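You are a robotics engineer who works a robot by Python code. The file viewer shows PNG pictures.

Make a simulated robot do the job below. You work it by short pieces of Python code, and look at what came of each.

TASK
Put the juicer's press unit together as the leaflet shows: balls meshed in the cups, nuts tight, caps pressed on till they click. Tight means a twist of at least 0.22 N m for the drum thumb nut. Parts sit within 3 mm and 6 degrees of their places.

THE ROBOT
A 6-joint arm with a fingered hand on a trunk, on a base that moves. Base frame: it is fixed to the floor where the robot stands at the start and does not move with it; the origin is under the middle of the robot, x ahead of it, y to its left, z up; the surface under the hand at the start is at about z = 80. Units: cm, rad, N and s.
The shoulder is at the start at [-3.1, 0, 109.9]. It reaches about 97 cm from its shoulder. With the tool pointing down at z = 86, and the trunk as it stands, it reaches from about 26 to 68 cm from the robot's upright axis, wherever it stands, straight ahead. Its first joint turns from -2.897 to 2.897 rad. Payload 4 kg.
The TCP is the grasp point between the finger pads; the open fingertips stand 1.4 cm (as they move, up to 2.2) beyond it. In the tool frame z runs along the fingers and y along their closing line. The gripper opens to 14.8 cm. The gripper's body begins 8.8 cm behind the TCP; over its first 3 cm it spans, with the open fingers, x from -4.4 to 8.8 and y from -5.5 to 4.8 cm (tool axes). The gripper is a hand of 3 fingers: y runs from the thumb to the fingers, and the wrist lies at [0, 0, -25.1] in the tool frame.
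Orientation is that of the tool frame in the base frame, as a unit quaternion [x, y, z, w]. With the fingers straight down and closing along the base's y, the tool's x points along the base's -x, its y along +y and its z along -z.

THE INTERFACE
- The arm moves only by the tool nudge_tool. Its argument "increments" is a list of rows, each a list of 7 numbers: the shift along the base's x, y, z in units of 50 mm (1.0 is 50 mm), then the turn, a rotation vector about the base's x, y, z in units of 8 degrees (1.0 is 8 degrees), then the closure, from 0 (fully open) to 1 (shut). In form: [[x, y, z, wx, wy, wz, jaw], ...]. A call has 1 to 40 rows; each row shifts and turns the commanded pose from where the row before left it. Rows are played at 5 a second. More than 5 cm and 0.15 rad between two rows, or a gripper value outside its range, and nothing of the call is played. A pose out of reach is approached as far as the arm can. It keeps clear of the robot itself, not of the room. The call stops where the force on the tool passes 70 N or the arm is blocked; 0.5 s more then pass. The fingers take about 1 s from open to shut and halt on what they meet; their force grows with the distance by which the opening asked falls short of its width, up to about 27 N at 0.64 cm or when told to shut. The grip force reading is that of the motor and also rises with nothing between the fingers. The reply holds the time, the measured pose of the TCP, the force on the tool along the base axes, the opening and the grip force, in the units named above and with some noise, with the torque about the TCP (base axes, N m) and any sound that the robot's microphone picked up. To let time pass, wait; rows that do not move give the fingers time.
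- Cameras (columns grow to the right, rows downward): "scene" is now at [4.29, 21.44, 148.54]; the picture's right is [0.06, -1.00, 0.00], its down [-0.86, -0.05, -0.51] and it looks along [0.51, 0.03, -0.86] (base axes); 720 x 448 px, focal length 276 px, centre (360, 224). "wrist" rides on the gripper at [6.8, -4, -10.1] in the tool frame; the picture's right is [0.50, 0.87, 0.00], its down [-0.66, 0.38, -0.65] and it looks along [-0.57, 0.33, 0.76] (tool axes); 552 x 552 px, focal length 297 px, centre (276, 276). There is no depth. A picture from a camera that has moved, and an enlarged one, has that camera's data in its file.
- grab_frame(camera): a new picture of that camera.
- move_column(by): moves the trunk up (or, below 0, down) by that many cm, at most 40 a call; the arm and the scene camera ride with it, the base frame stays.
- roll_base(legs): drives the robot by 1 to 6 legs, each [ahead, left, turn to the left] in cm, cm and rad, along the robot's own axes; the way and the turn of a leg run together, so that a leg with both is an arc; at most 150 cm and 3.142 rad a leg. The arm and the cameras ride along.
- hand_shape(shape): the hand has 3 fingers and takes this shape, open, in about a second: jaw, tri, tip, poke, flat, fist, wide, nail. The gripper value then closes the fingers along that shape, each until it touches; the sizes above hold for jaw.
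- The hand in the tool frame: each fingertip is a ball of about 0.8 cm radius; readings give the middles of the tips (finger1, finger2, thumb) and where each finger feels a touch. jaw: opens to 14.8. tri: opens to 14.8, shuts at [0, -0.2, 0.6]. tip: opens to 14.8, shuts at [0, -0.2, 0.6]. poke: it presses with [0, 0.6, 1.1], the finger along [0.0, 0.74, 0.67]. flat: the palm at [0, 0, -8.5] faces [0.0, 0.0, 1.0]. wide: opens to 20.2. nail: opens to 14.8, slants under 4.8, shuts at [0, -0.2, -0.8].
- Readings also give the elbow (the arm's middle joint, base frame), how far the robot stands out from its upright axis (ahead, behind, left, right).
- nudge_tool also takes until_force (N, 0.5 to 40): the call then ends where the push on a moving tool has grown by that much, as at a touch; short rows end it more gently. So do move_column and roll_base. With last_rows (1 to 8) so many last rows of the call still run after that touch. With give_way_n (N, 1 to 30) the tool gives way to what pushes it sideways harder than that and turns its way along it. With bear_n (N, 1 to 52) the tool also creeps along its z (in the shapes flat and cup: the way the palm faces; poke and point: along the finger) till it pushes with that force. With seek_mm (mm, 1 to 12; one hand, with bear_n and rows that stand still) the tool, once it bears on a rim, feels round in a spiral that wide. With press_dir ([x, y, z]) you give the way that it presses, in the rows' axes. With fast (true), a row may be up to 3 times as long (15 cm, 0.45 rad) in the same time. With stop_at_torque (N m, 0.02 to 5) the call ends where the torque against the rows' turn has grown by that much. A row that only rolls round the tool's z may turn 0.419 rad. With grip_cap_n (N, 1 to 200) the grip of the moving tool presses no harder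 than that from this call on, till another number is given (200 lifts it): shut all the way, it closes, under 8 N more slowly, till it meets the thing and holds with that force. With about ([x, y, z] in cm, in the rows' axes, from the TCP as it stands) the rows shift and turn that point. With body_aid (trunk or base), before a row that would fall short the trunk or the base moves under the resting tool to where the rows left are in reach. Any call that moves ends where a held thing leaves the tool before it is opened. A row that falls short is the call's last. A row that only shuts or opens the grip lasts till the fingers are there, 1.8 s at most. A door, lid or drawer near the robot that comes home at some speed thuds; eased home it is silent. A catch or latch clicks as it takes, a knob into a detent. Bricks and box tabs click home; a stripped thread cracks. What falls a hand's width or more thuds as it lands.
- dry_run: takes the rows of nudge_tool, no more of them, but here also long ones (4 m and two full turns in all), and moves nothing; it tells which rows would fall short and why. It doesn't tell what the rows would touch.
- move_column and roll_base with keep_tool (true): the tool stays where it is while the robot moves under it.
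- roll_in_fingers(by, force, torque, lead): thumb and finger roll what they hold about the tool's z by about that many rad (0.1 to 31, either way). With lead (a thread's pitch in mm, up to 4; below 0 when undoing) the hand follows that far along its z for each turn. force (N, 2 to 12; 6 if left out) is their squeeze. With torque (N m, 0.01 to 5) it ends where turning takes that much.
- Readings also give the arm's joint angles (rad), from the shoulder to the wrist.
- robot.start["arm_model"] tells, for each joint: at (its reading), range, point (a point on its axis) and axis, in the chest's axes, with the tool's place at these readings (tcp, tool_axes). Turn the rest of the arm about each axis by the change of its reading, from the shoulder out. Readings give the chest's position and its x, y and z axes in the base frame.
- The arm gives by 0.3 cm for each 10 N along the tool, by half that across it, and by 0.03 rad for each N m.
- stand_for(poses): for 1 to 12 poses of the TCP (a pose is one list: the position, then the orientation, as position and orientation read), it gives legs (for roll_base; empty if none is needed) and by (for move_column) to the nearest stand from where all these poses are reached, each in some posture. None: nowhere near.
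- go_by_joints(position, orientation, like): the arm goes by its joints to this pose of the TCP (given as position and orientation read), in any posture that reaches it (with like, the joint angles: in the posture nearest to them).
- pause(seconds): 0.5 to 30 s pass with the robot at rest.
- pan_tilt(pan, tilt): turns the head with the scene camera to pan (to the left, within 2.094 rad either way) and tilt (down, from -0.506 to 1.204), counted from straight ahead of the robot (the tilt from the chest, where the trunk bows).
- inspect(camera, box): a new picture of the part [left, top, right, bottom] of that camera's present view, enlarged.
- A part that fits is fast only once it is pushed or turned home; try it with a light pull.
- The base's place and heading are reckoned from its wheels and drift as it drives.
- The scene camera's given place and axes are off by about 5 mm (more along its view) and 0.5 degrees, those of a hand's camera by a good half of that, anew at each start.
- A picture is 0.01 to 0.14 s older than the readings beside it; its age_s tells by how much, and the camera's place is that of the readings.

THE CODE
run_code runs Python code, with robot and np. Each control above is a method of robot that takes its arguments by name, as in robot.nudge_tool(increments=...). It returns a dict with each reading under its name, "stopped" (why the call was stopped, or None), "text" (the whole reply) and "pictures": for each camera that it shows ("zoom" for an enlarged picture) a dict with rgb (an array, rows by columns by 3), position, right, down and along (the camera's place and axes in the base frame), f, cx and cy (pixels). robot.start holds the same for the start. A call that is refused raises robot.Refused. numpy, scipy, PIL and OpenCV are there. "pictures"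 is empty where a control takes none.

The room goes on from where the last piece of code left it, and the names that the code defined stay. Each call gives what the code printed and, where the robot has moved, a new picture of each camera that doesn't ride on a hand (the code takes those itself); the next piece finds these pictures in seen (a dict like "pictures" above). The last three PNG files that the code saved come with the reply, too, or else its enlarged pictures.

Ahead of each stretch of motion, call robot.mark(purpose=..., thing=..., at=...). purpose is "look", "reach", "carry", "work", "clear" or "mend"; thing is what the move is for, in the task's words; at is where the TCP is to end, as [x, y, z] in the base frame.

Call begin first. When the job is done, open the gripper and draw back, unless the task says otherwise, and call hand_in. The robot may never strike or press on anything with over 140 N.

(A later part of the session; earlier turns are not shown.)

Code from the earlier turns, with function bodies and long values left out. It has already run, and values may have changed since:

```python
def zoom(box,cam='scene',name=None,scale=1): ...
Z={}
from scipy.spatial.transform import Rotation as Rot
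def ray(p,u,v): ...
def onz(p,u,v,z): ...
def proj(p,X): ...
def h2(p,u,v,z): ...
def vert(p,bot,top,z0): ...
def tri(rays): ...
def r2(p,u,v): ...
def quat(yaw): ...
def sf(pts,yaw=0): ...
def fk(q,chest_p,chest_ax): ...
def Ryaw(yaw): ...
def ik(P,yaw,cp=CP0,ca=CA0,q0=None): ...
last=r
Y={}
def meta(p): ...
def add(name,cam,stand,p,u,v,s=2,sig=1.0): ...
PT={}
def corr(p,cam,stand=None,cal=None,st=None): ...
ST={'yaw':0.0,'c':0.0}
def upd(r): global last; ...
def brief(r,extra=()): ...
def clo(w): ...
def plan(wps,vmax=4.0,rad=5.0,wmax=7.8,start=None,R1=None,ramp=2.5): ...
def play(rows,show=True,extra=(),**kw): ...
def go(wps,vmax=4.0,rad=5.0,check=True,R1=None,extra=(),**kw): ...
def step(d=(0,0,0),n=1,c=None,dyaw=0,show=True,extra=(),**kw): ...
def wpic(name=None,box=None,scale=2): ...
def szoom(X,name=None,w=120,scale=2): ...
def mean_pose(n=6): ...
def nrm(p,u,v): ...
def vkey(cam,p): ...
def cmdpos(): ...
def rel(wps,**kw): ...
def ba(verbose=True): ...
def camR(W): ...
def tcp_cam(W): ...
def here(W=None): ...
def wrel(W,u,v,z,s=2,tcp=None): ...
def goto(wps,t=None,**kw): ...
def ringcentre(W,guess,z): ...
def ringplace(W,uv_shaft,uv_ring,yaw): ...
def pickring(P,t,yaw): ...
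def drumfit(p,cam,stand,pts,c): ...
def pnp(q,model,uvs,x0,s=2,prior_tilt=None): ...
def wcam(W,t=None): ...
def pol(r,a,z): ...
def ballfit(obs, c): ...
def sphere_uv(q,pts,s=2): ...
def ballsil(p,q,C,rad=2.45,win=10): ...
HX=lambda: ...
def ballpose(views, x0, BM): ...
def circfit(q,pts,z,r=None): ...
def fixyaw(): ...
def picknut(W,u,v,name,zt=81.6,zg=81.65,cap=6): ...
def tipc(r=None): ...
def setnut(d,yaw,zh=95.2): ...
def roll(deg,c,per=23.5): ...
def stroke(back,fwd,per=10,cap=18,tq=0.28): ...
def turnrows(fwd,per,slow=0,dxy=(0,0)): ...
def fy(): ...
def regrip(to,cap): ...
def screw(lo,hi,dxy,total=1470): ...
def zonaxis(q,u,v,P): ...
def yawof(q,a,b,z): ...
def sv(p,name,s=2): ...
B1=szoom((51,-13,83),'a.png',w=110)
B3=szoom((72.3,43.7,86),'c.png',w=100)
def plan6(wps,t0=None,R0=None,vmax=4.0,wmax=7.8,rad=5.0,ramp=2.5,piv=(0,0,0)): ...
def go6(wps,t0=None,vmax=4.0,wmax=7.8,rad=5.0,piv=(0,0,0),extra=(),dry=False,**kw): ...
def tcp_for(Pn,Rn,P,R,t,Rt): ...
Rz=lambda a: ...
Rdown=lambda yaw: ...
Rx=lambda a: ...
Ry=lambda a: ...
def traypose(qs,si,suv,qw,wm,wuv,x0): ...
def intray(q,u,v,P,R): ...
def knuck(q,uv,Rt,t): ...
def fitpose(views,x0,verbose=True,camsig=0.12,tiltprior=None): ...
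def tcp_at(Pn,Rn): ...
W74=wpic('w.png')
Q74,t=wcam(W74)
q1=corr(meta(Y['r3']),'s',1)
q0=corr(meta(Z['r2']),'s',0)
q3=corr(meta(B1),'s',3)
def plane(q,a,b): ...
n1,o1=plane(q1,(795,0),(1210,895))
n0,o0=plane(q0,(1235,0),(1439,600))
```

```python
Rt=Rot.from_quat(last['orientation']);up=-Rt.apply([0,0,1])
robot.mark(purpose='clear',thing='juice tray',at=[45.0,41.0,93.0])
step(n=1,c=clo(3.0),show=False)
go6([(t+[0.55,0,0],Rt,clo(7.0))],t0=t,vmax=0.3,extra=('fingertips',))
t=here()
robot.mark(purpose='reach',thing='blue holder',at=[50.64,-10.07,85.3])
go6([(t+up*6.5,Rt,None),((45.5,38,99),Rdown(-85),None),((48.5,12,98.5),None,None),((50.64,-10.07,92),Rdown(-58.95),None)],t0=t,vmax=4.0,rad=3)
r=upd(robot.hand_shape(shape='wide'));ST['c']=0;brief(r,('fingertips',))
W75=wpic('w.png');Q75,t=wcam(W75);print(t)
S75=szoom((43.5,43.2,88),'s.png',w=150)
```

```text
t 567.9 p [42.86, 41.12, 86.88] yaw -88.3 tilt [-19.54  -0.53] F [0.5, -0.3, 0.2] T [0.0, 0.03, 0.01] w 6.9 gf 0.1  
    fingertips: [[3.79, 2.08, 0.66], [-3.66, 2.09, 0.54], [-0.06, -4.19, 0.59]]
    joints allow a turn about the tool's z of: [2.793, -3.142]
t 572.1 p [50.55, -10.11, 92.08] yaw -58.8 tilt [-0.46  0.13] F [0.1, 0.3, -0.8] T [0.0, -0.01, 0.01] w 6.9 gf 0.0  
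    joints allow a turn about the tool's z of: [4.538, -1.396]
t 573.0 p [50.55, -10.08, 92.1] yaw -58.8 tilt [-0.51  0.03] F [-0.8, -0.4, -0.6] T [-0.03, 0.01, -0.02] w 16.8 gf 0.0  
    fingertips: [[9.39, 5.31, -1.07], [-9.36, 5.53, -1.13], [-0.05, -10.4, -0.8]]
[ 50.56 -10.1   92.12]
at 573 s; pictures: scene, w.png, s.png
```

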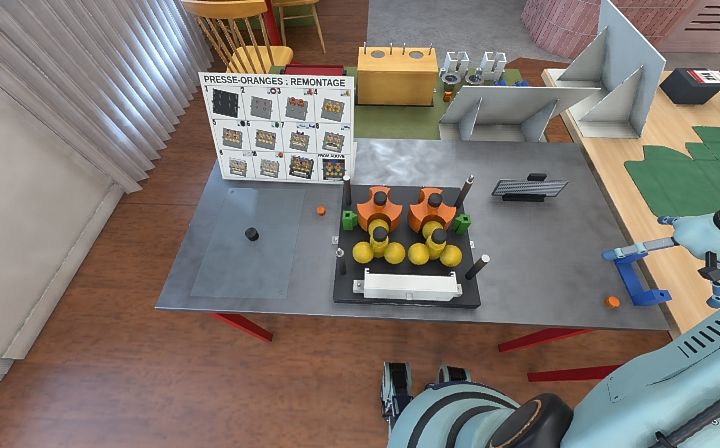

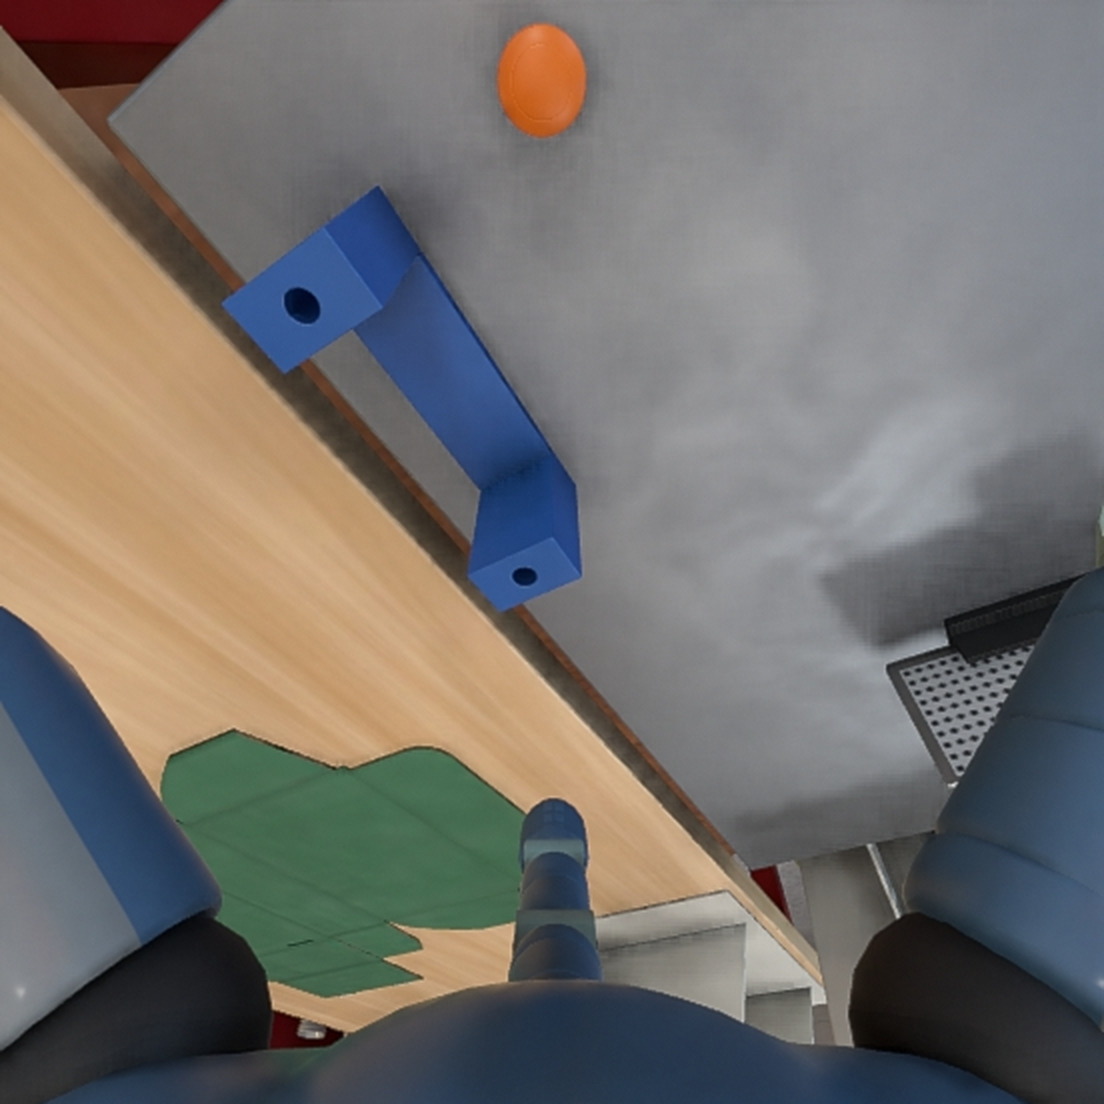

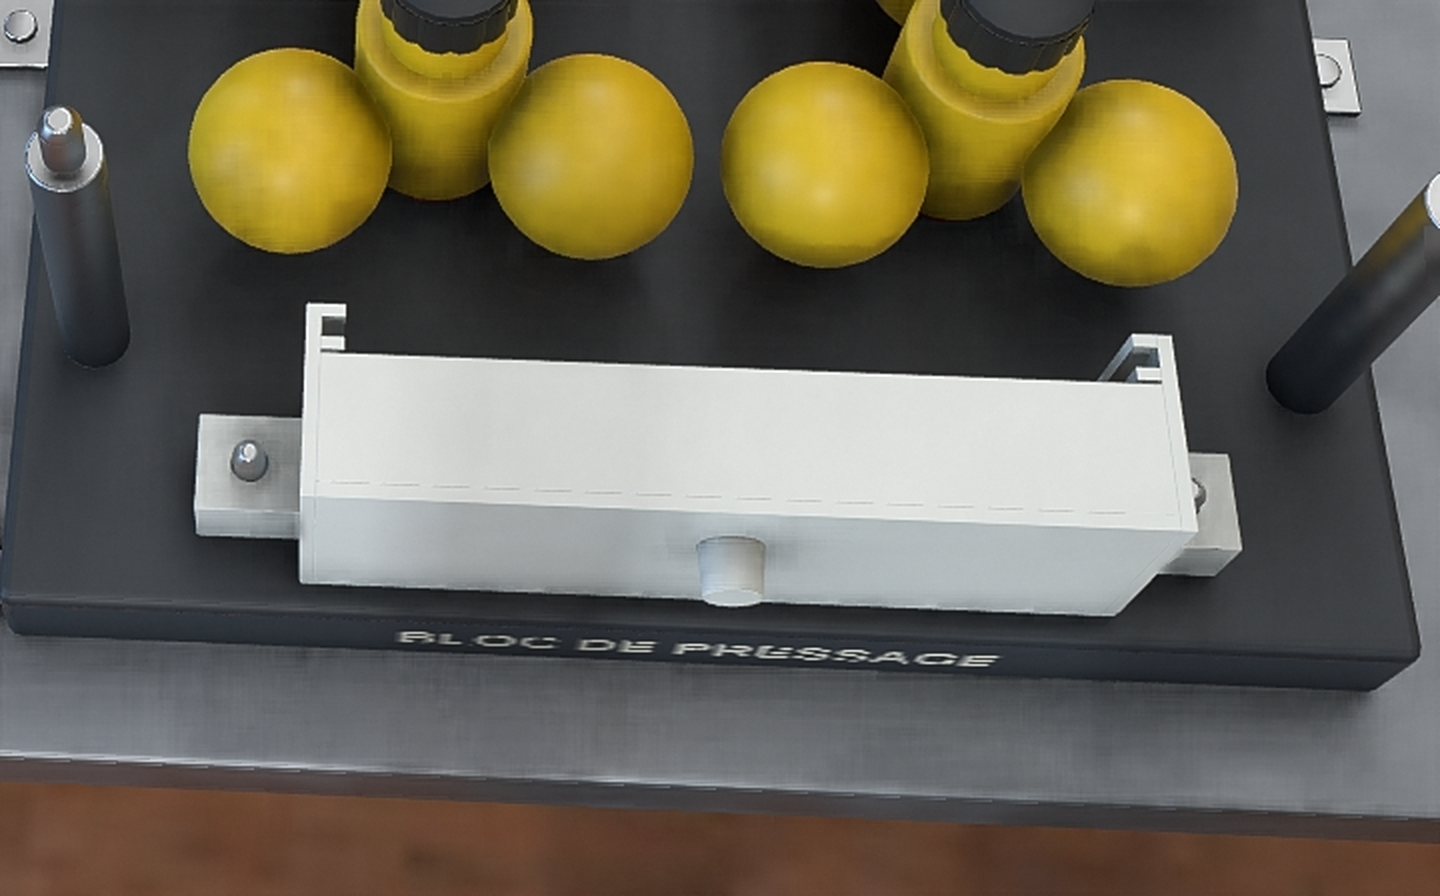

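```python
V1=szoom((78.7,6,84.5),'a.png',w=100);V2=szoom((66,84,80),None,w=125);V3=szoom((48,84,80),None,w=135);V4=szoom((57,84,82),None,w=50);V5=szoom((58,84,80),'b.png',w=220)
hl,hw,hi,hh,hz=6.575,1.76,4.405,5.49,-5.85
vw=(Q75,[((-hl,hw,0),(325,229)),((-hl,-hw,0),(222,303)),((-hi,hw,0),(383,305)),((-hi,-hw,0),(283,373)),((-hh,0,0),(302,305)),((-hl,hw,hz),(378,186)),((hi,hw,0),(553,538)),((hi,-hw,0),(468,577)),((hl,hw,0),(582,575)),((hl,-hw,0),(500,612)),((hh,0,0),(525,576)),((hl,hw,hz),(577,486))],[])
Ph,Rh_,_=fitpose([vw],[50.7,-14.25,85.8,0,0,0.02],tiltprior=0.004)
az=np.degrees(Rh_.as_euler('xyz')[2]);tg=Ph+Rz(az).apply([0,4.18,0]);print(tg)
add('cap2','w',3,W75,541,80,sig=1.0);print(h2(Q75,541,80,81.3))
cw=lambda w:1-w/20.2
goto([((tg[0],tg[1],89),az-60,cw(17.2)),((tg[0],tg[1],85.3),az-60,cw(17.2))],t=t,vmax=2.5,extra=('fingertips',))
W76=wpic('w.png');Q76,t=wcam(W76);print(t)
print(Rot.from_quat(last['orientation']).apply(last['fingertips'])+t)
```

```text
pos [ 50.74 -14.44  85.94] lean [-0.06  0.01] yaw 1.16 rms 0.72 sd [0.2  0.18 0.17] cam offs [ 0. -0.  0.]
[ 50.65 -10.26  85.94]
[44.34 -7.   81.3 ]
t 574.7 p [50.78, -10.17, 85.13] yaw -58.7 tilt [0.06 0.1 ] F [-0.4, 1.0, 0.3] T [-0.02, -0.01, -0.01] w 16.95 gf 0.1  
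    fingertips: [[7.71, 4.49, 0.08], [-7.61, 4.43, 0.09], [0.03, -9.01, -0.01]]
    joints allow a turn about the tool's z of: [4.538, -1.396]
[ 50.71 -10.17  85.16]
[[ 50.54  -1.25  85.1 ]
 [ 58.45 -14.37  85.07]
 [ 43.   -14.83  85.16]]
at 575 s; pictures: scene, a.png, b.png, w.png
```

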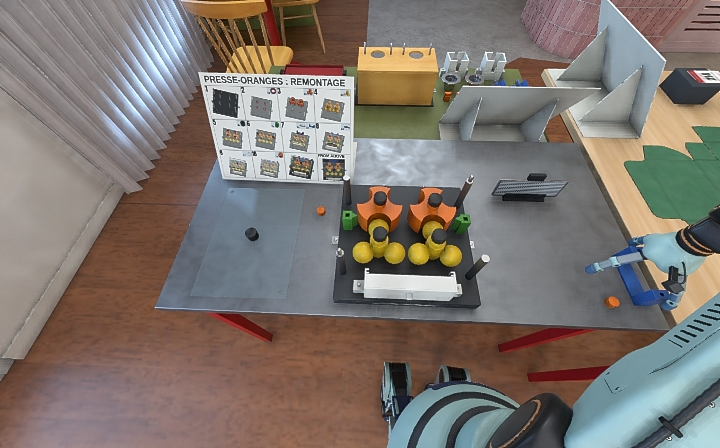

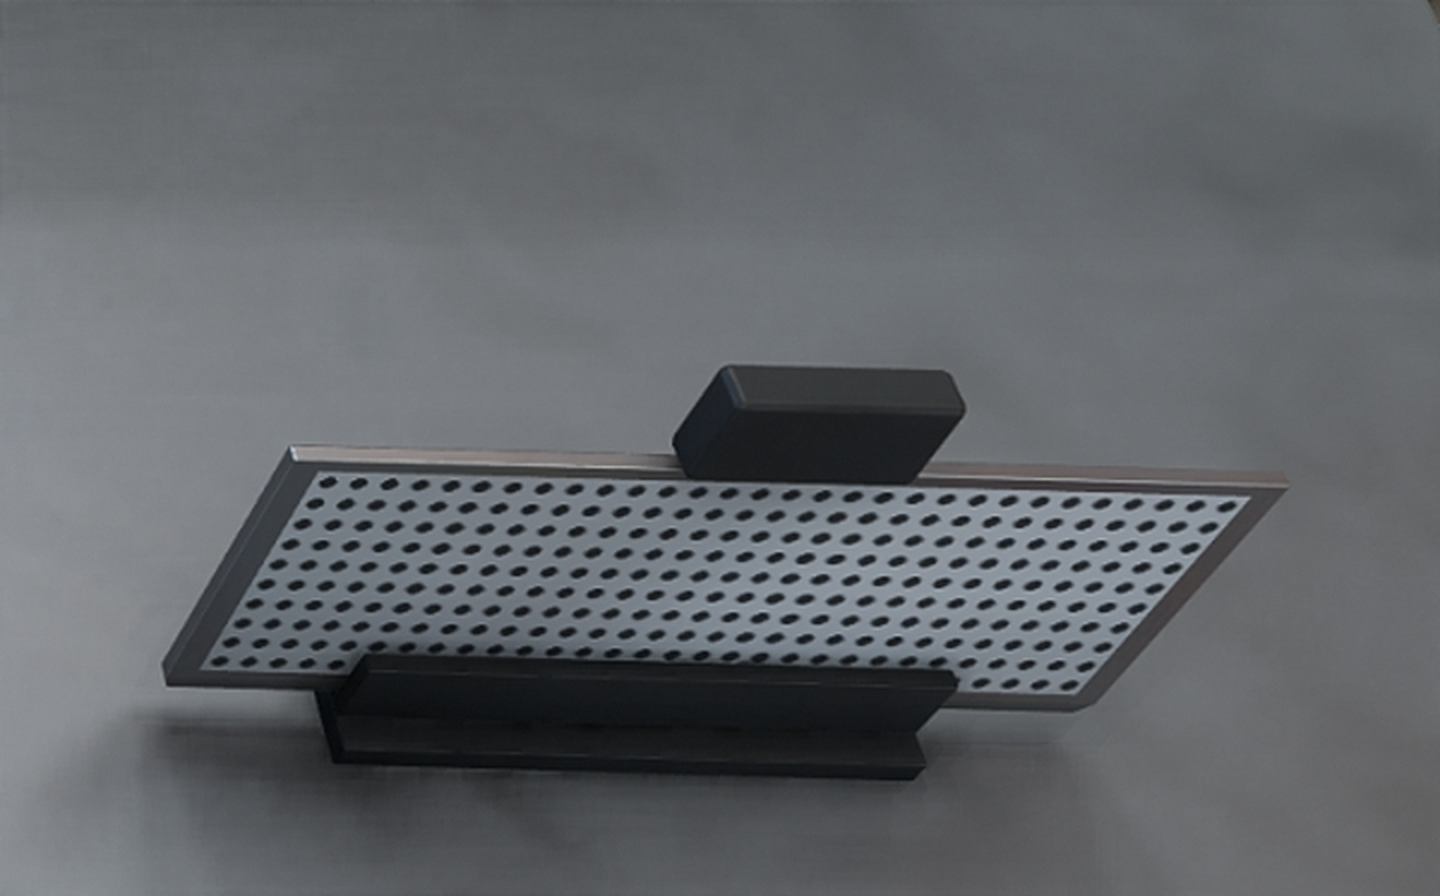

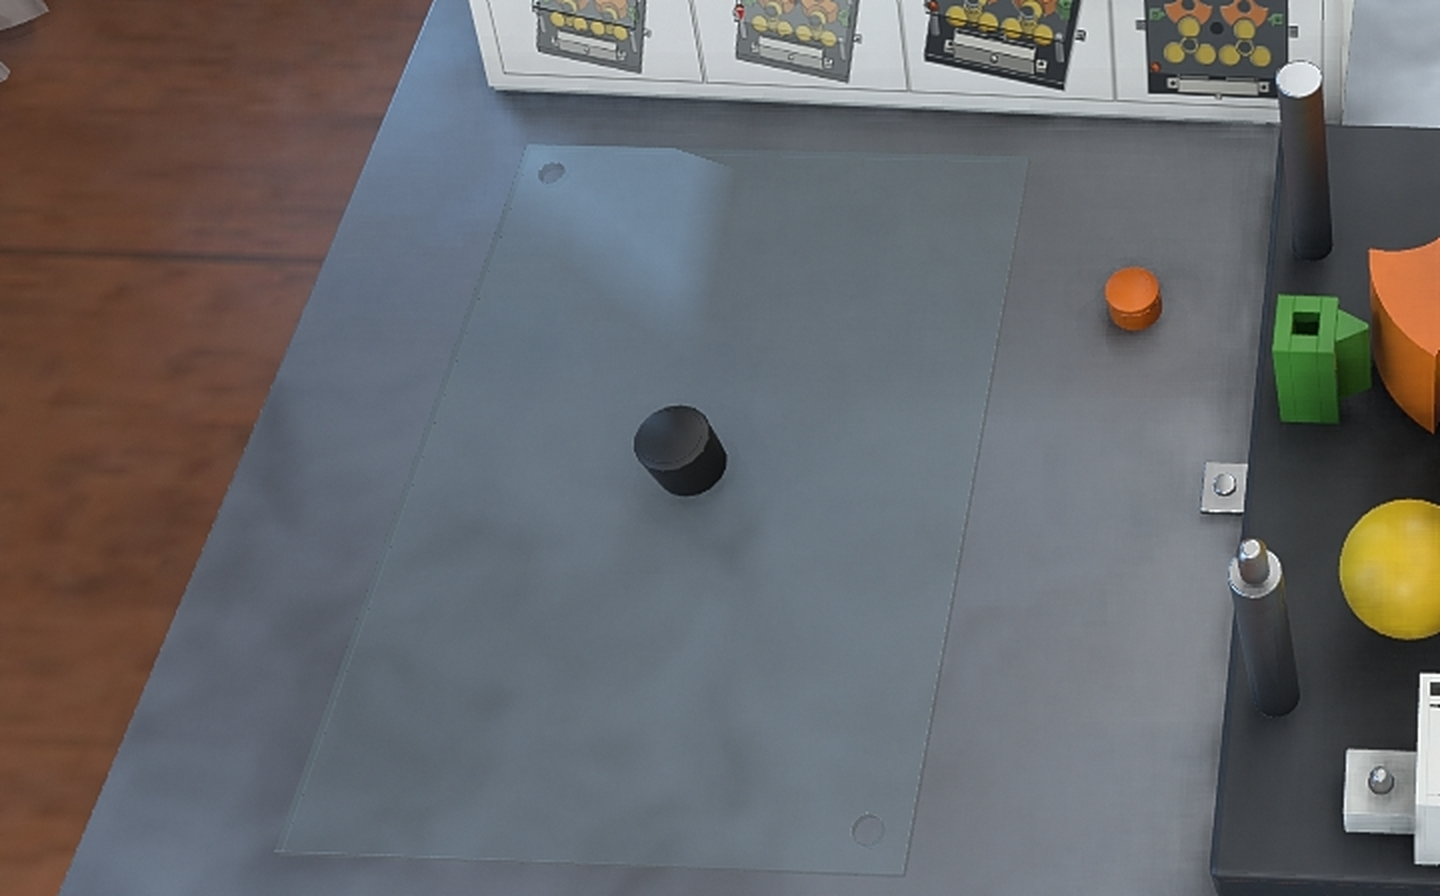

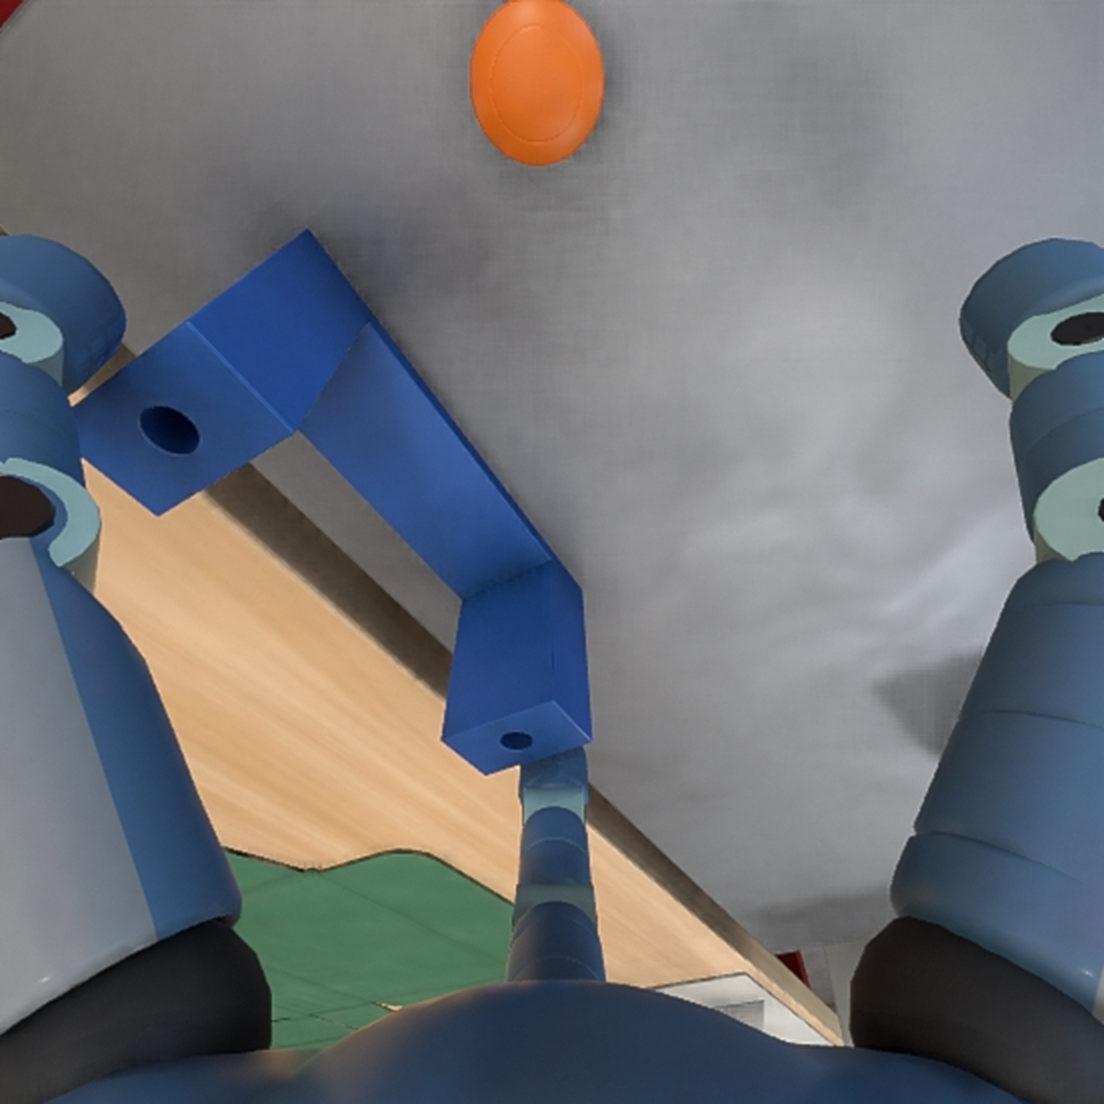

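```python
def holder_w(q,uv):
    M=[(-hl,hw,0),(-hi,hw,0),(-hi,-hw,0),(-hh,0,0),(-hl,hw,hz),(hi,hw,0),(hi,-hw,0),(hl,hw,0),(hl,-hw,0),(hh,0,0),(hl,hw,hz)]
    return (q,[(m,p) for m,p in zip(M,uv) if p is not None],[])
Ph,Rh_,_=fitpose([holder_w(Q76,[(187,322),(295,431),(158,516),(170,430),(307,229),(553,700),(441,740),(592,740),(486,775),(517,740),(582,591)])],[50.7,-14.25,85.8,0,0,0.02],tiltprior=0.004)
print('TCP in holder',Rh_.inv().apply(t-Ph))
r=step(n=4,c=0.28,grip_cap_n=10,extra=('fingertips',))
W77=wpic('w.png');Q77,t=wcam(W77);print(t)
```

```text
pos [ 50.75 -14.48  85.81] lean [-0.01 -0.02] yaw 1.07 rms 0.37 sd [0.18 0.15 0.15] cam offs [-0. -0.  0.]
TCP in holder [ 0.04  4.31 -0.64]
t 576.6 p [50.76, -10.17, 85.31] yaw -58.9 tilt [-0.31 -0.09] F [0.5, 0.6, 2.1] T [-0.09, 0.15, 0.0] w 14.39 gf 1.2  
    mean force: [0.05, -0.3, 1.44]
    fingertips: [[6.38, 3.69, 0.8], [-7.09, 4.32, 0.48], [0.03, -8.6, 0.44]]
    touch: [-, [-6.7, 3.74, -0.78], [-0.3, -7.88, -0.65]]
    joints allow a turn about the tool's z of: [4.538, -1.396]
[ 50.74 -10.14  85.25]
at 577 s; pictures: scene, w.png
```

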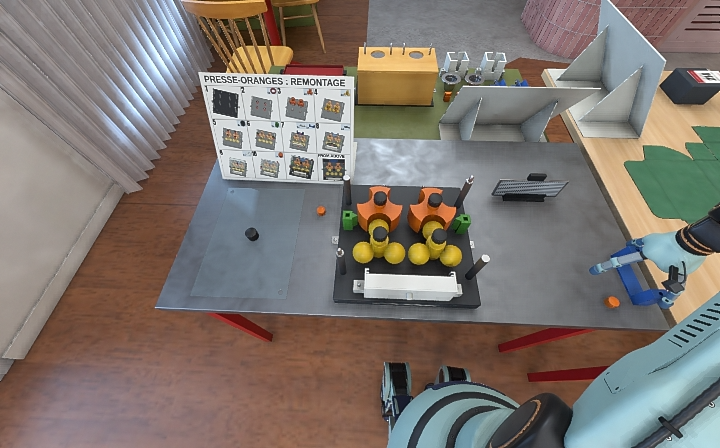

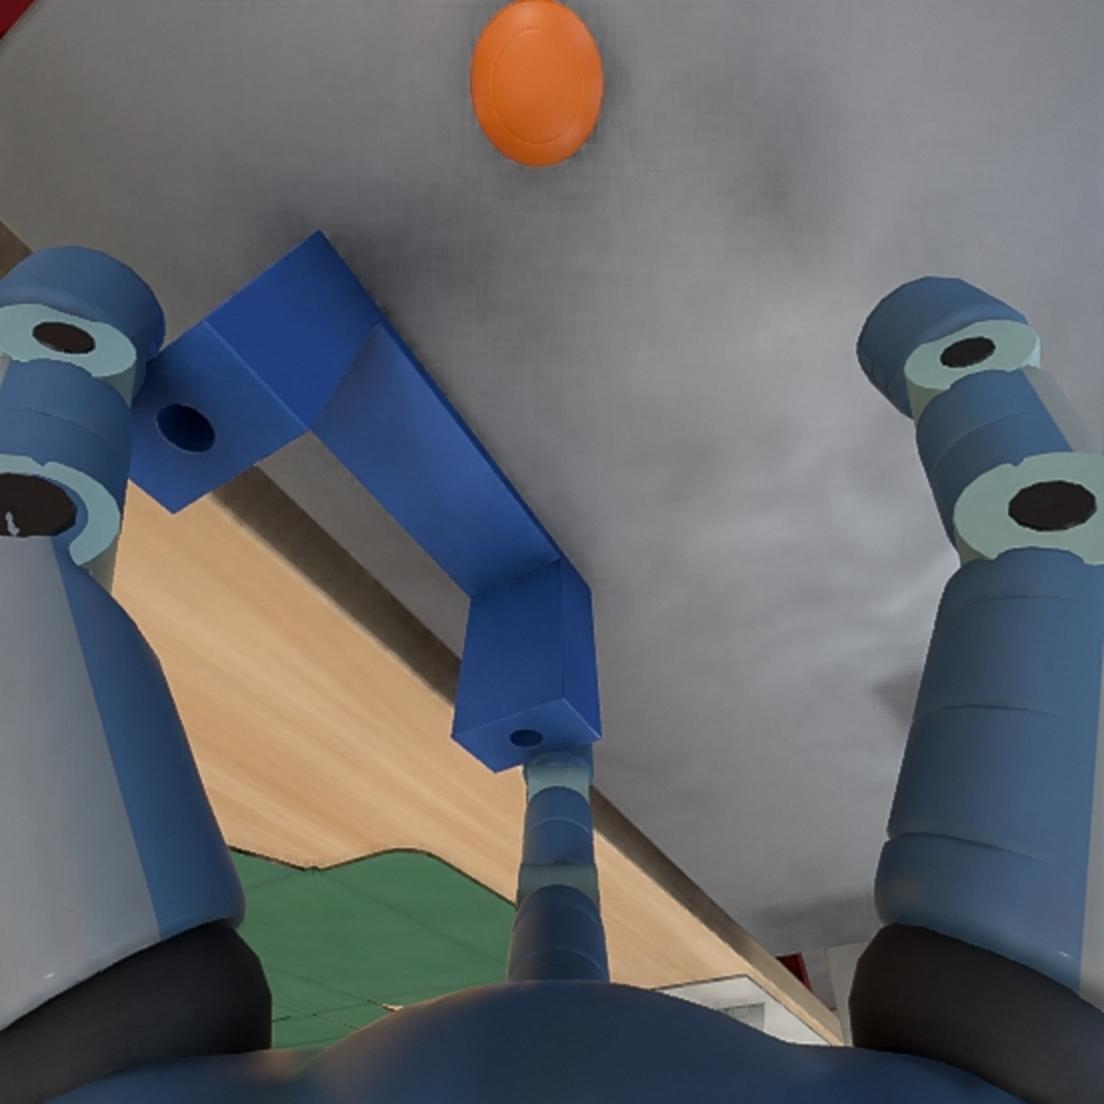

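```python
r=upd(robot.pause(seconds=0.6));brief(r,('fingertips',))
W78=wpic('w.png');Q78,t=wcam(W78);print(t)
S78=szoom((50.7,-13,86),'s.png',w=120)
```

```text
t 577.2 p [50.76, -10.2, 85.33] yaw -58.9 tilt [-0.21 -0.14] F [-0.5, -0.4, 3.3] T [-0.12, 0.13, -0.04] w 14.53 gf 7.5  
    mean force: [-0.31, 0.11, 2.29]
    fingertips: [[6.16, 3.52, 0.98], [-6.98, 4.3, 0.47], [0.03, -8.6, 0.44]]
    touch: [-, [-6.61, 3.71, -0.69], [-0.32, -7.99, -0.65]]
[ 50.74 -10.15  85.27]
at 577 s; pictures: scene, w.png, s.png
```

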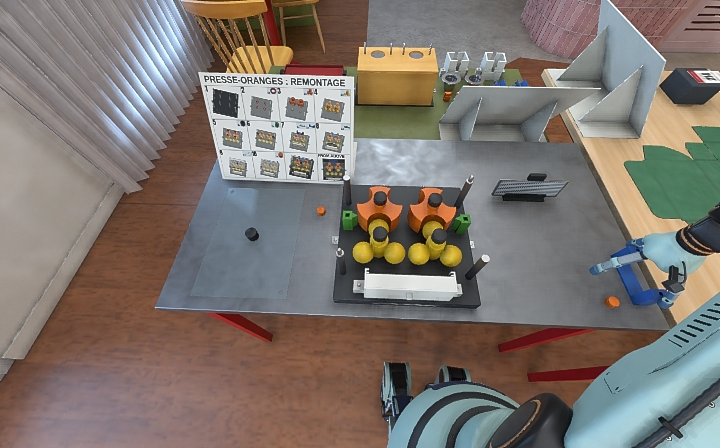

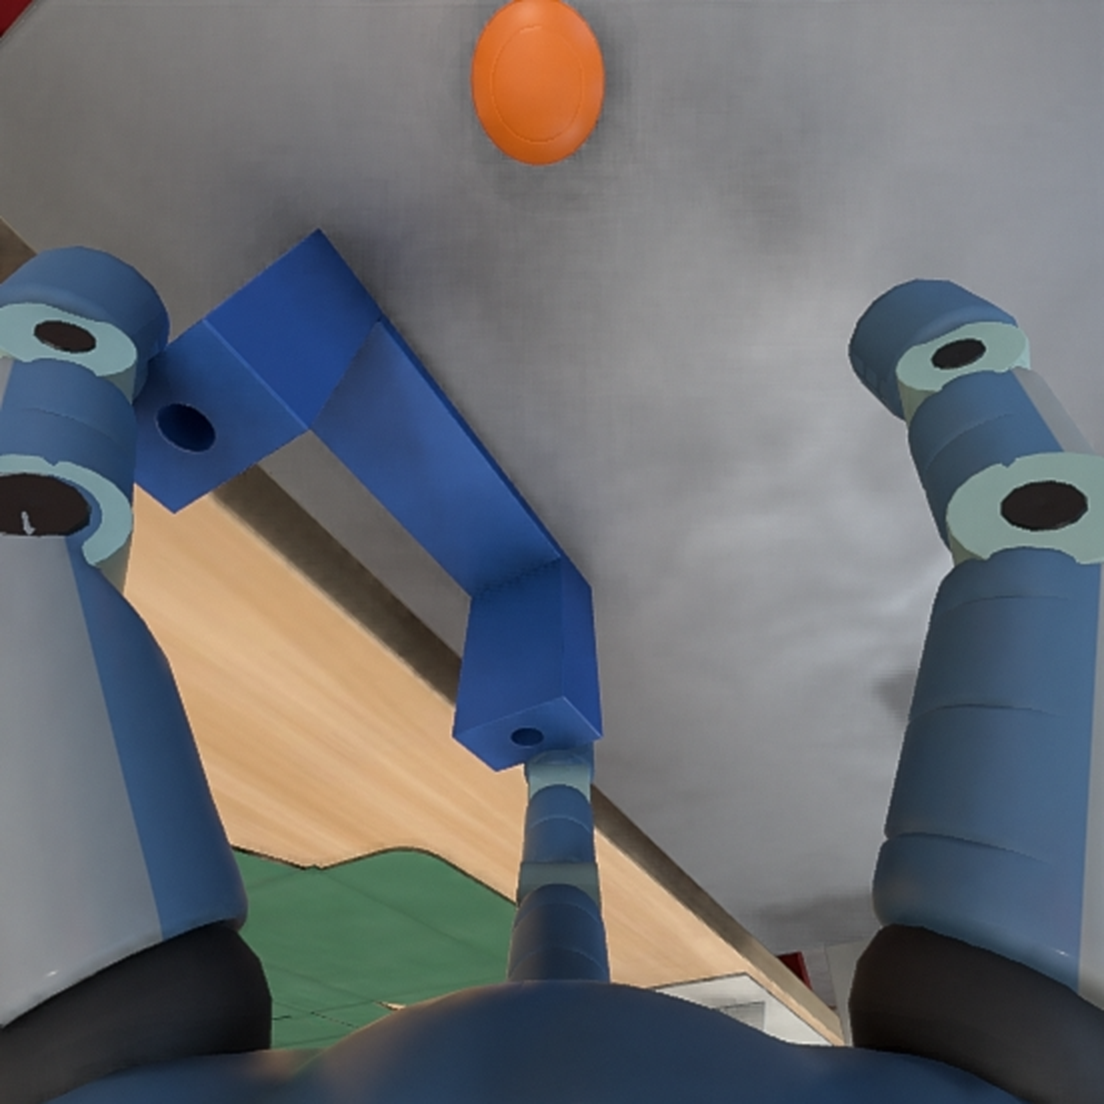

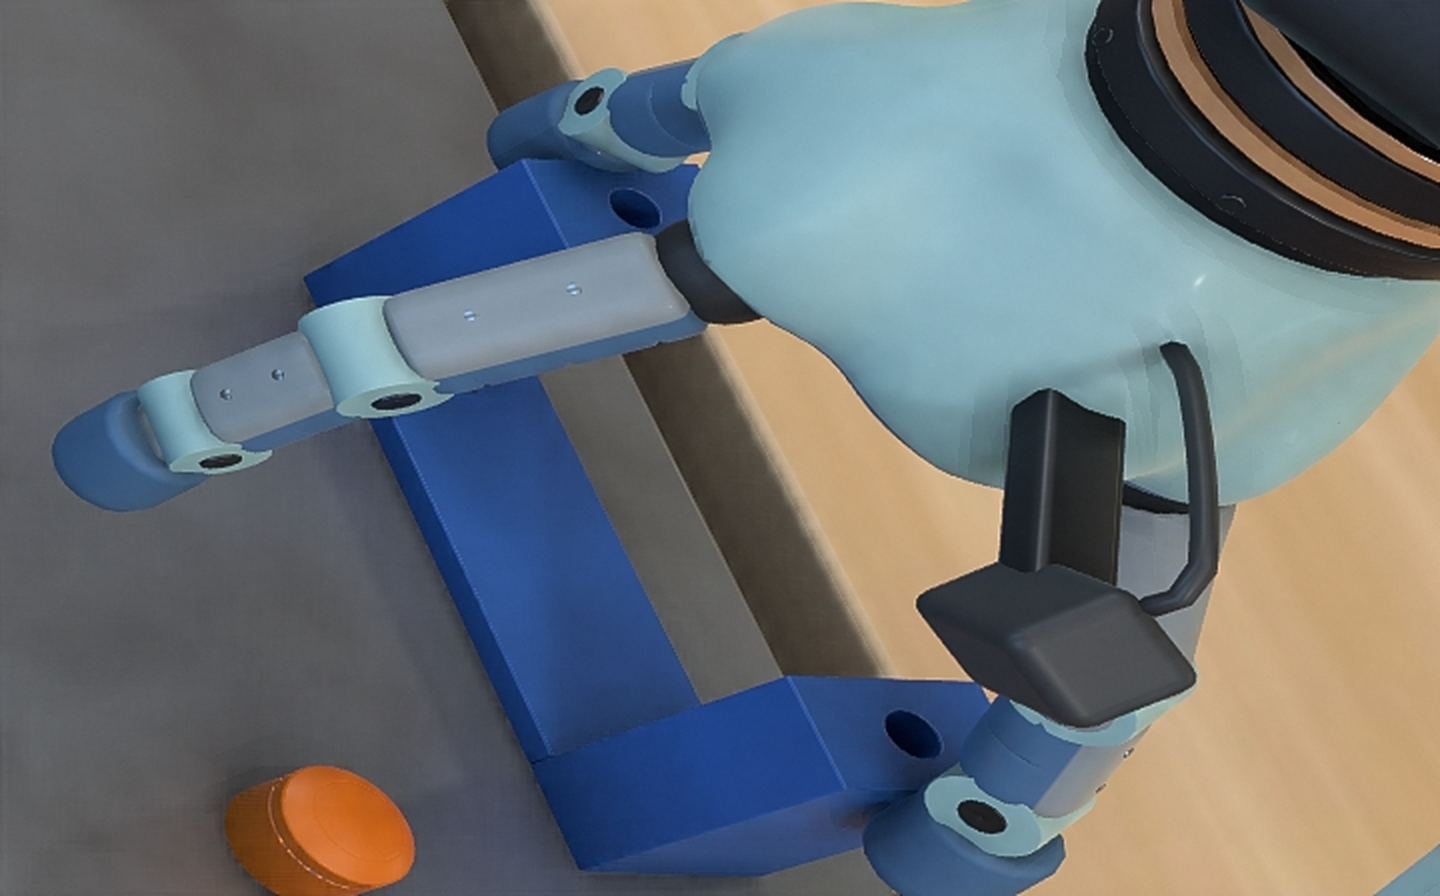

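```python
robot.mark(purpose='carry',thing='blue holder',at=[76.6,43.8,88.7])
r=step((0,0,1.2),n=3,extra=('fingertips',))
r=upd(robot.pause(seconds=0.5));brief(r,('fingertips',))
W79=wpic('w.png');Q79,t=wcam(W79);print(t)
S79=szoom((50.7,-13,86),'s.png',w=120)
```

```text
t 578.3 p [50.64, -10.22, 86.31] yaw -58.8 tilt [0.01 0.26] F [0.7, 1.0, -1.0] T [0.02, -0.02, 0.0] w 14.53 gf 0.9  
    fingertips: [[6.69, 3.82, 0.67], [-7.25, 4.26, 0.46], [0.03, -8.6, 0.44]]
    touch: [-, [-6.77, 3.74, -0.7], [-0.36, -7.93, -0.65]]
    joints allow a turn about the tool's z of: [4.538, -1.396]
t 578.8 p [50.64, -10.22, 86.3] yaw -58.8 tilt [0.01 0.26] F [-0.4, -0.1, -0.1] T [0.02, -0.02, 0.02] w 14.79 gf 6.4  
    mean force: [-0.07, 0.18, -1.11]
    fingertips: [[6.76, 3.96, 0.67], [-7.25, 4.26, 0.46], [0.03, -8.6, 0.44]]
    touch: [-, [-6.66, 3.66, -0.76], [-0.32, -7.94, -0.66]]
[ 50.74 -10.22  86.29]
at 579 s; pictures: scene, w.png, s.png
```

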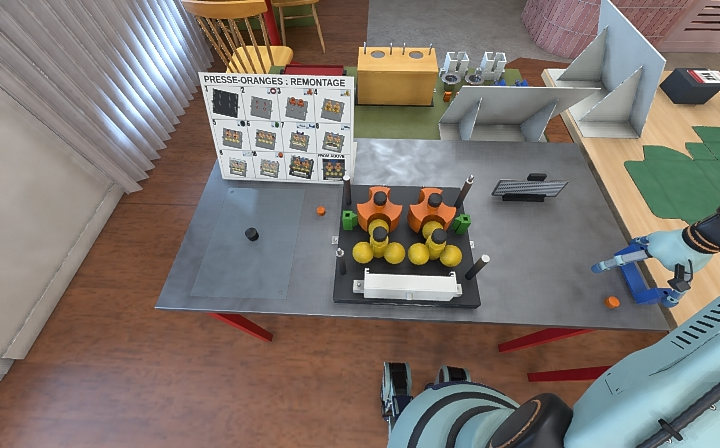

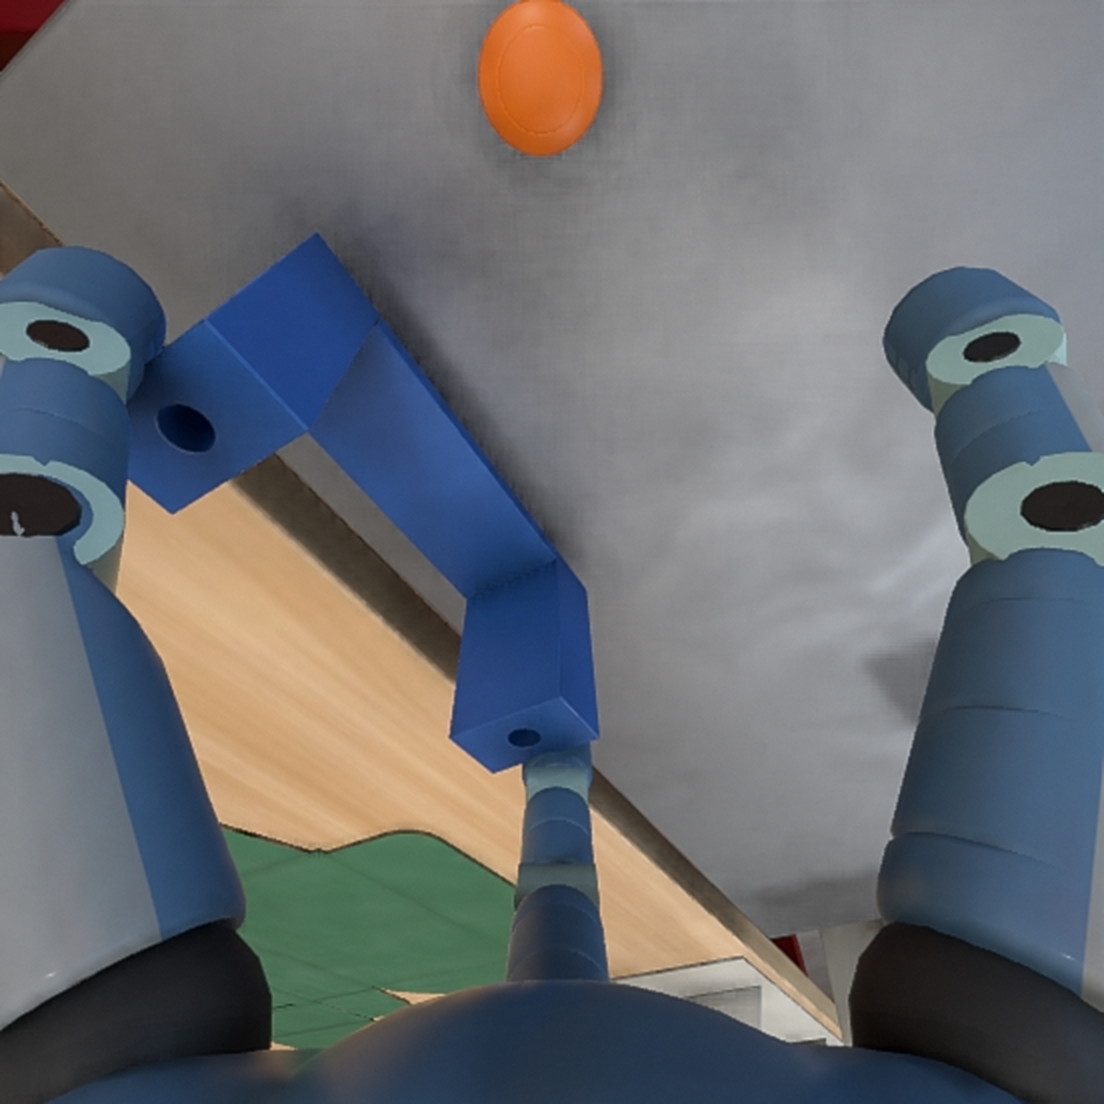

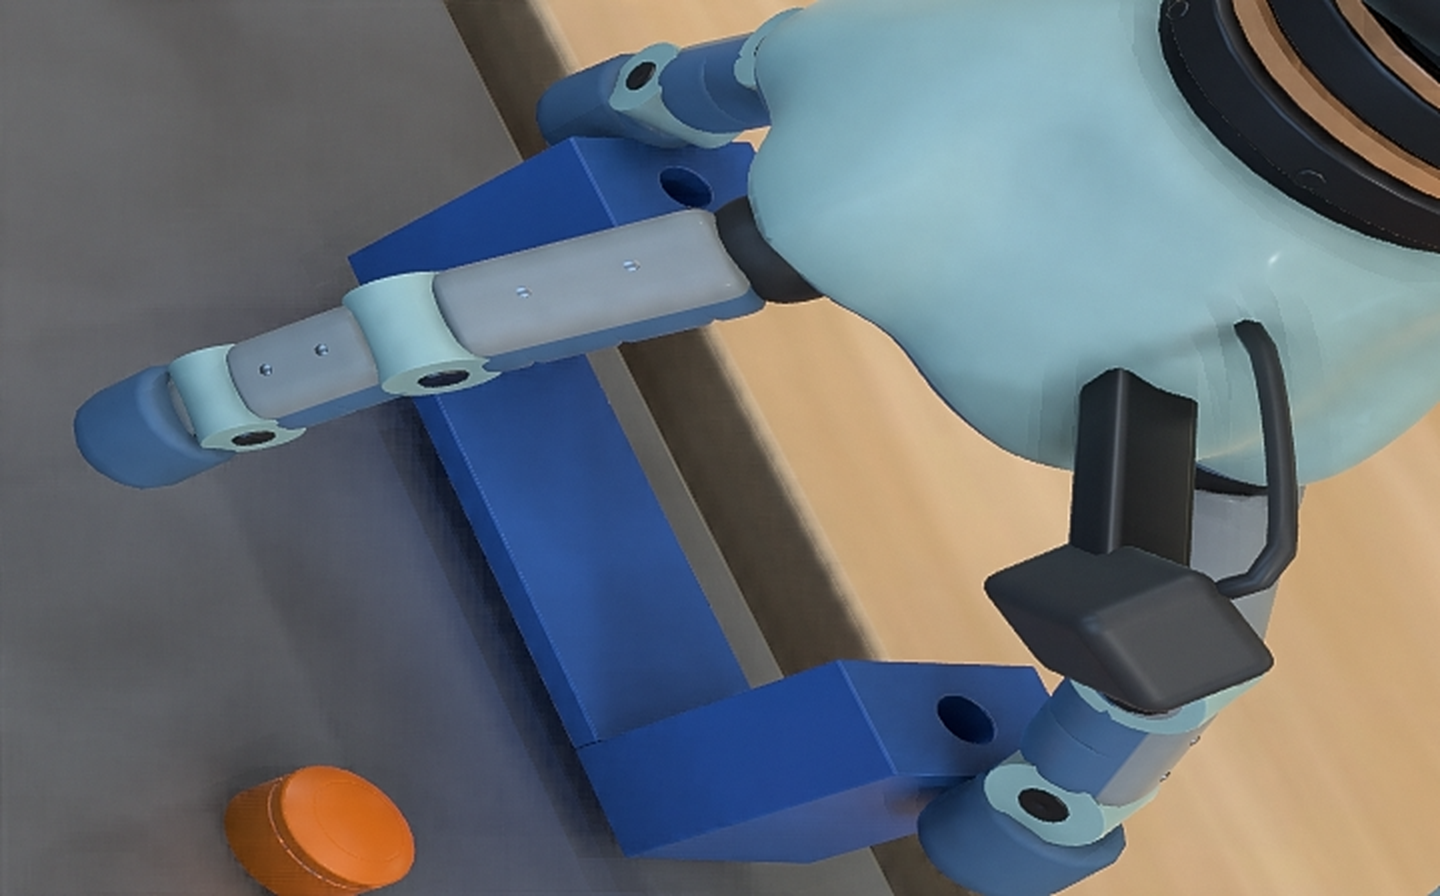

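```python
vw=holder_w(Q79,[(205,320),(305,429),(173,514),(187,428),(317,233),(560,697),(449,738),(599,737),(493,773),(524,737),(587,589)])
Ph,Rh_,_=fitpose([vw],[50.7,-14.25,87,0,0,0.02])
Rt=Rot.from_quat(last['orientation']);HP=Rt.inv().apply(Ph-t);HR=Rt.inv()*Rh_
q3b=corr(meta(B3),'s');pl,pr=h2(q3b,447,403,87.22),h2(q3b,1010,418,87.22);print(pl,pr,PT['pinBL'],PT['pinBR'])
pinB=(PT['pinBL']+PT['pinBR'])[:2]/2
a,Ra=tcp_at((51.2,-13,95),Rz(1));b,Rb=tcp_at((63,14,103.8),Rz(-50));c,Rc=tcp_at((*pinB,103.8),Rz(-88.85));d,Rd=tcp_at((*pinB,94.0),Rz(-88.85));print(a,b,c,d)
go6([(a,Ra,None),(b,Rb,None),(c,Rc,None),(d,Rd,None)],t0=t,vmax=3.5,wmax=6.5,rad=3.5,extra=('fingertips',))
W80=wpic('w.png');Q80,t=wcam(W80);print(t)
S80=szoom((72.3,43.7,90),'s.png',w=100)
```

```text
pos [ 50.91 -14.42  86.77] lean [-0.59  0.24] yaw 1.36 rms 0.55 sd [0.3  0.2  0.17] cam offs [-0.  0.  0.]
[72.23 49.23 87.22] [72.47 38.26 87.22] [72.21 49.23 87.22] [72.45 38.26 87.22]
[51.06 -8.8  94.54] [ 66.17  16.76 103.34] [ 76.53  43.9  103.34] [76.53 43.9  93.54]
t 584.1 p [76.49, 43.97, 93.58] yaw -148.9 tilt [0.49 0.37] F [0.0, -0.1, -1.2] T [-0.01, -0.02, 0.01] w 14.55 gf 7.5  
    fingertips: [[6.37, 3.69, 0.77], [-6.96, 4.28, 0.52], [0.07, -8.53, 0.48]]
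    touch: [-, [-6.6, 3.76, -0.55], [-0.29, -7.86, -0.44]]
    joints allow a turn about the tool's z of: [1.745, -4.189]
[76.49 43.96 93.61]
at 584 s; pictures: scene, w.png, s.png
```

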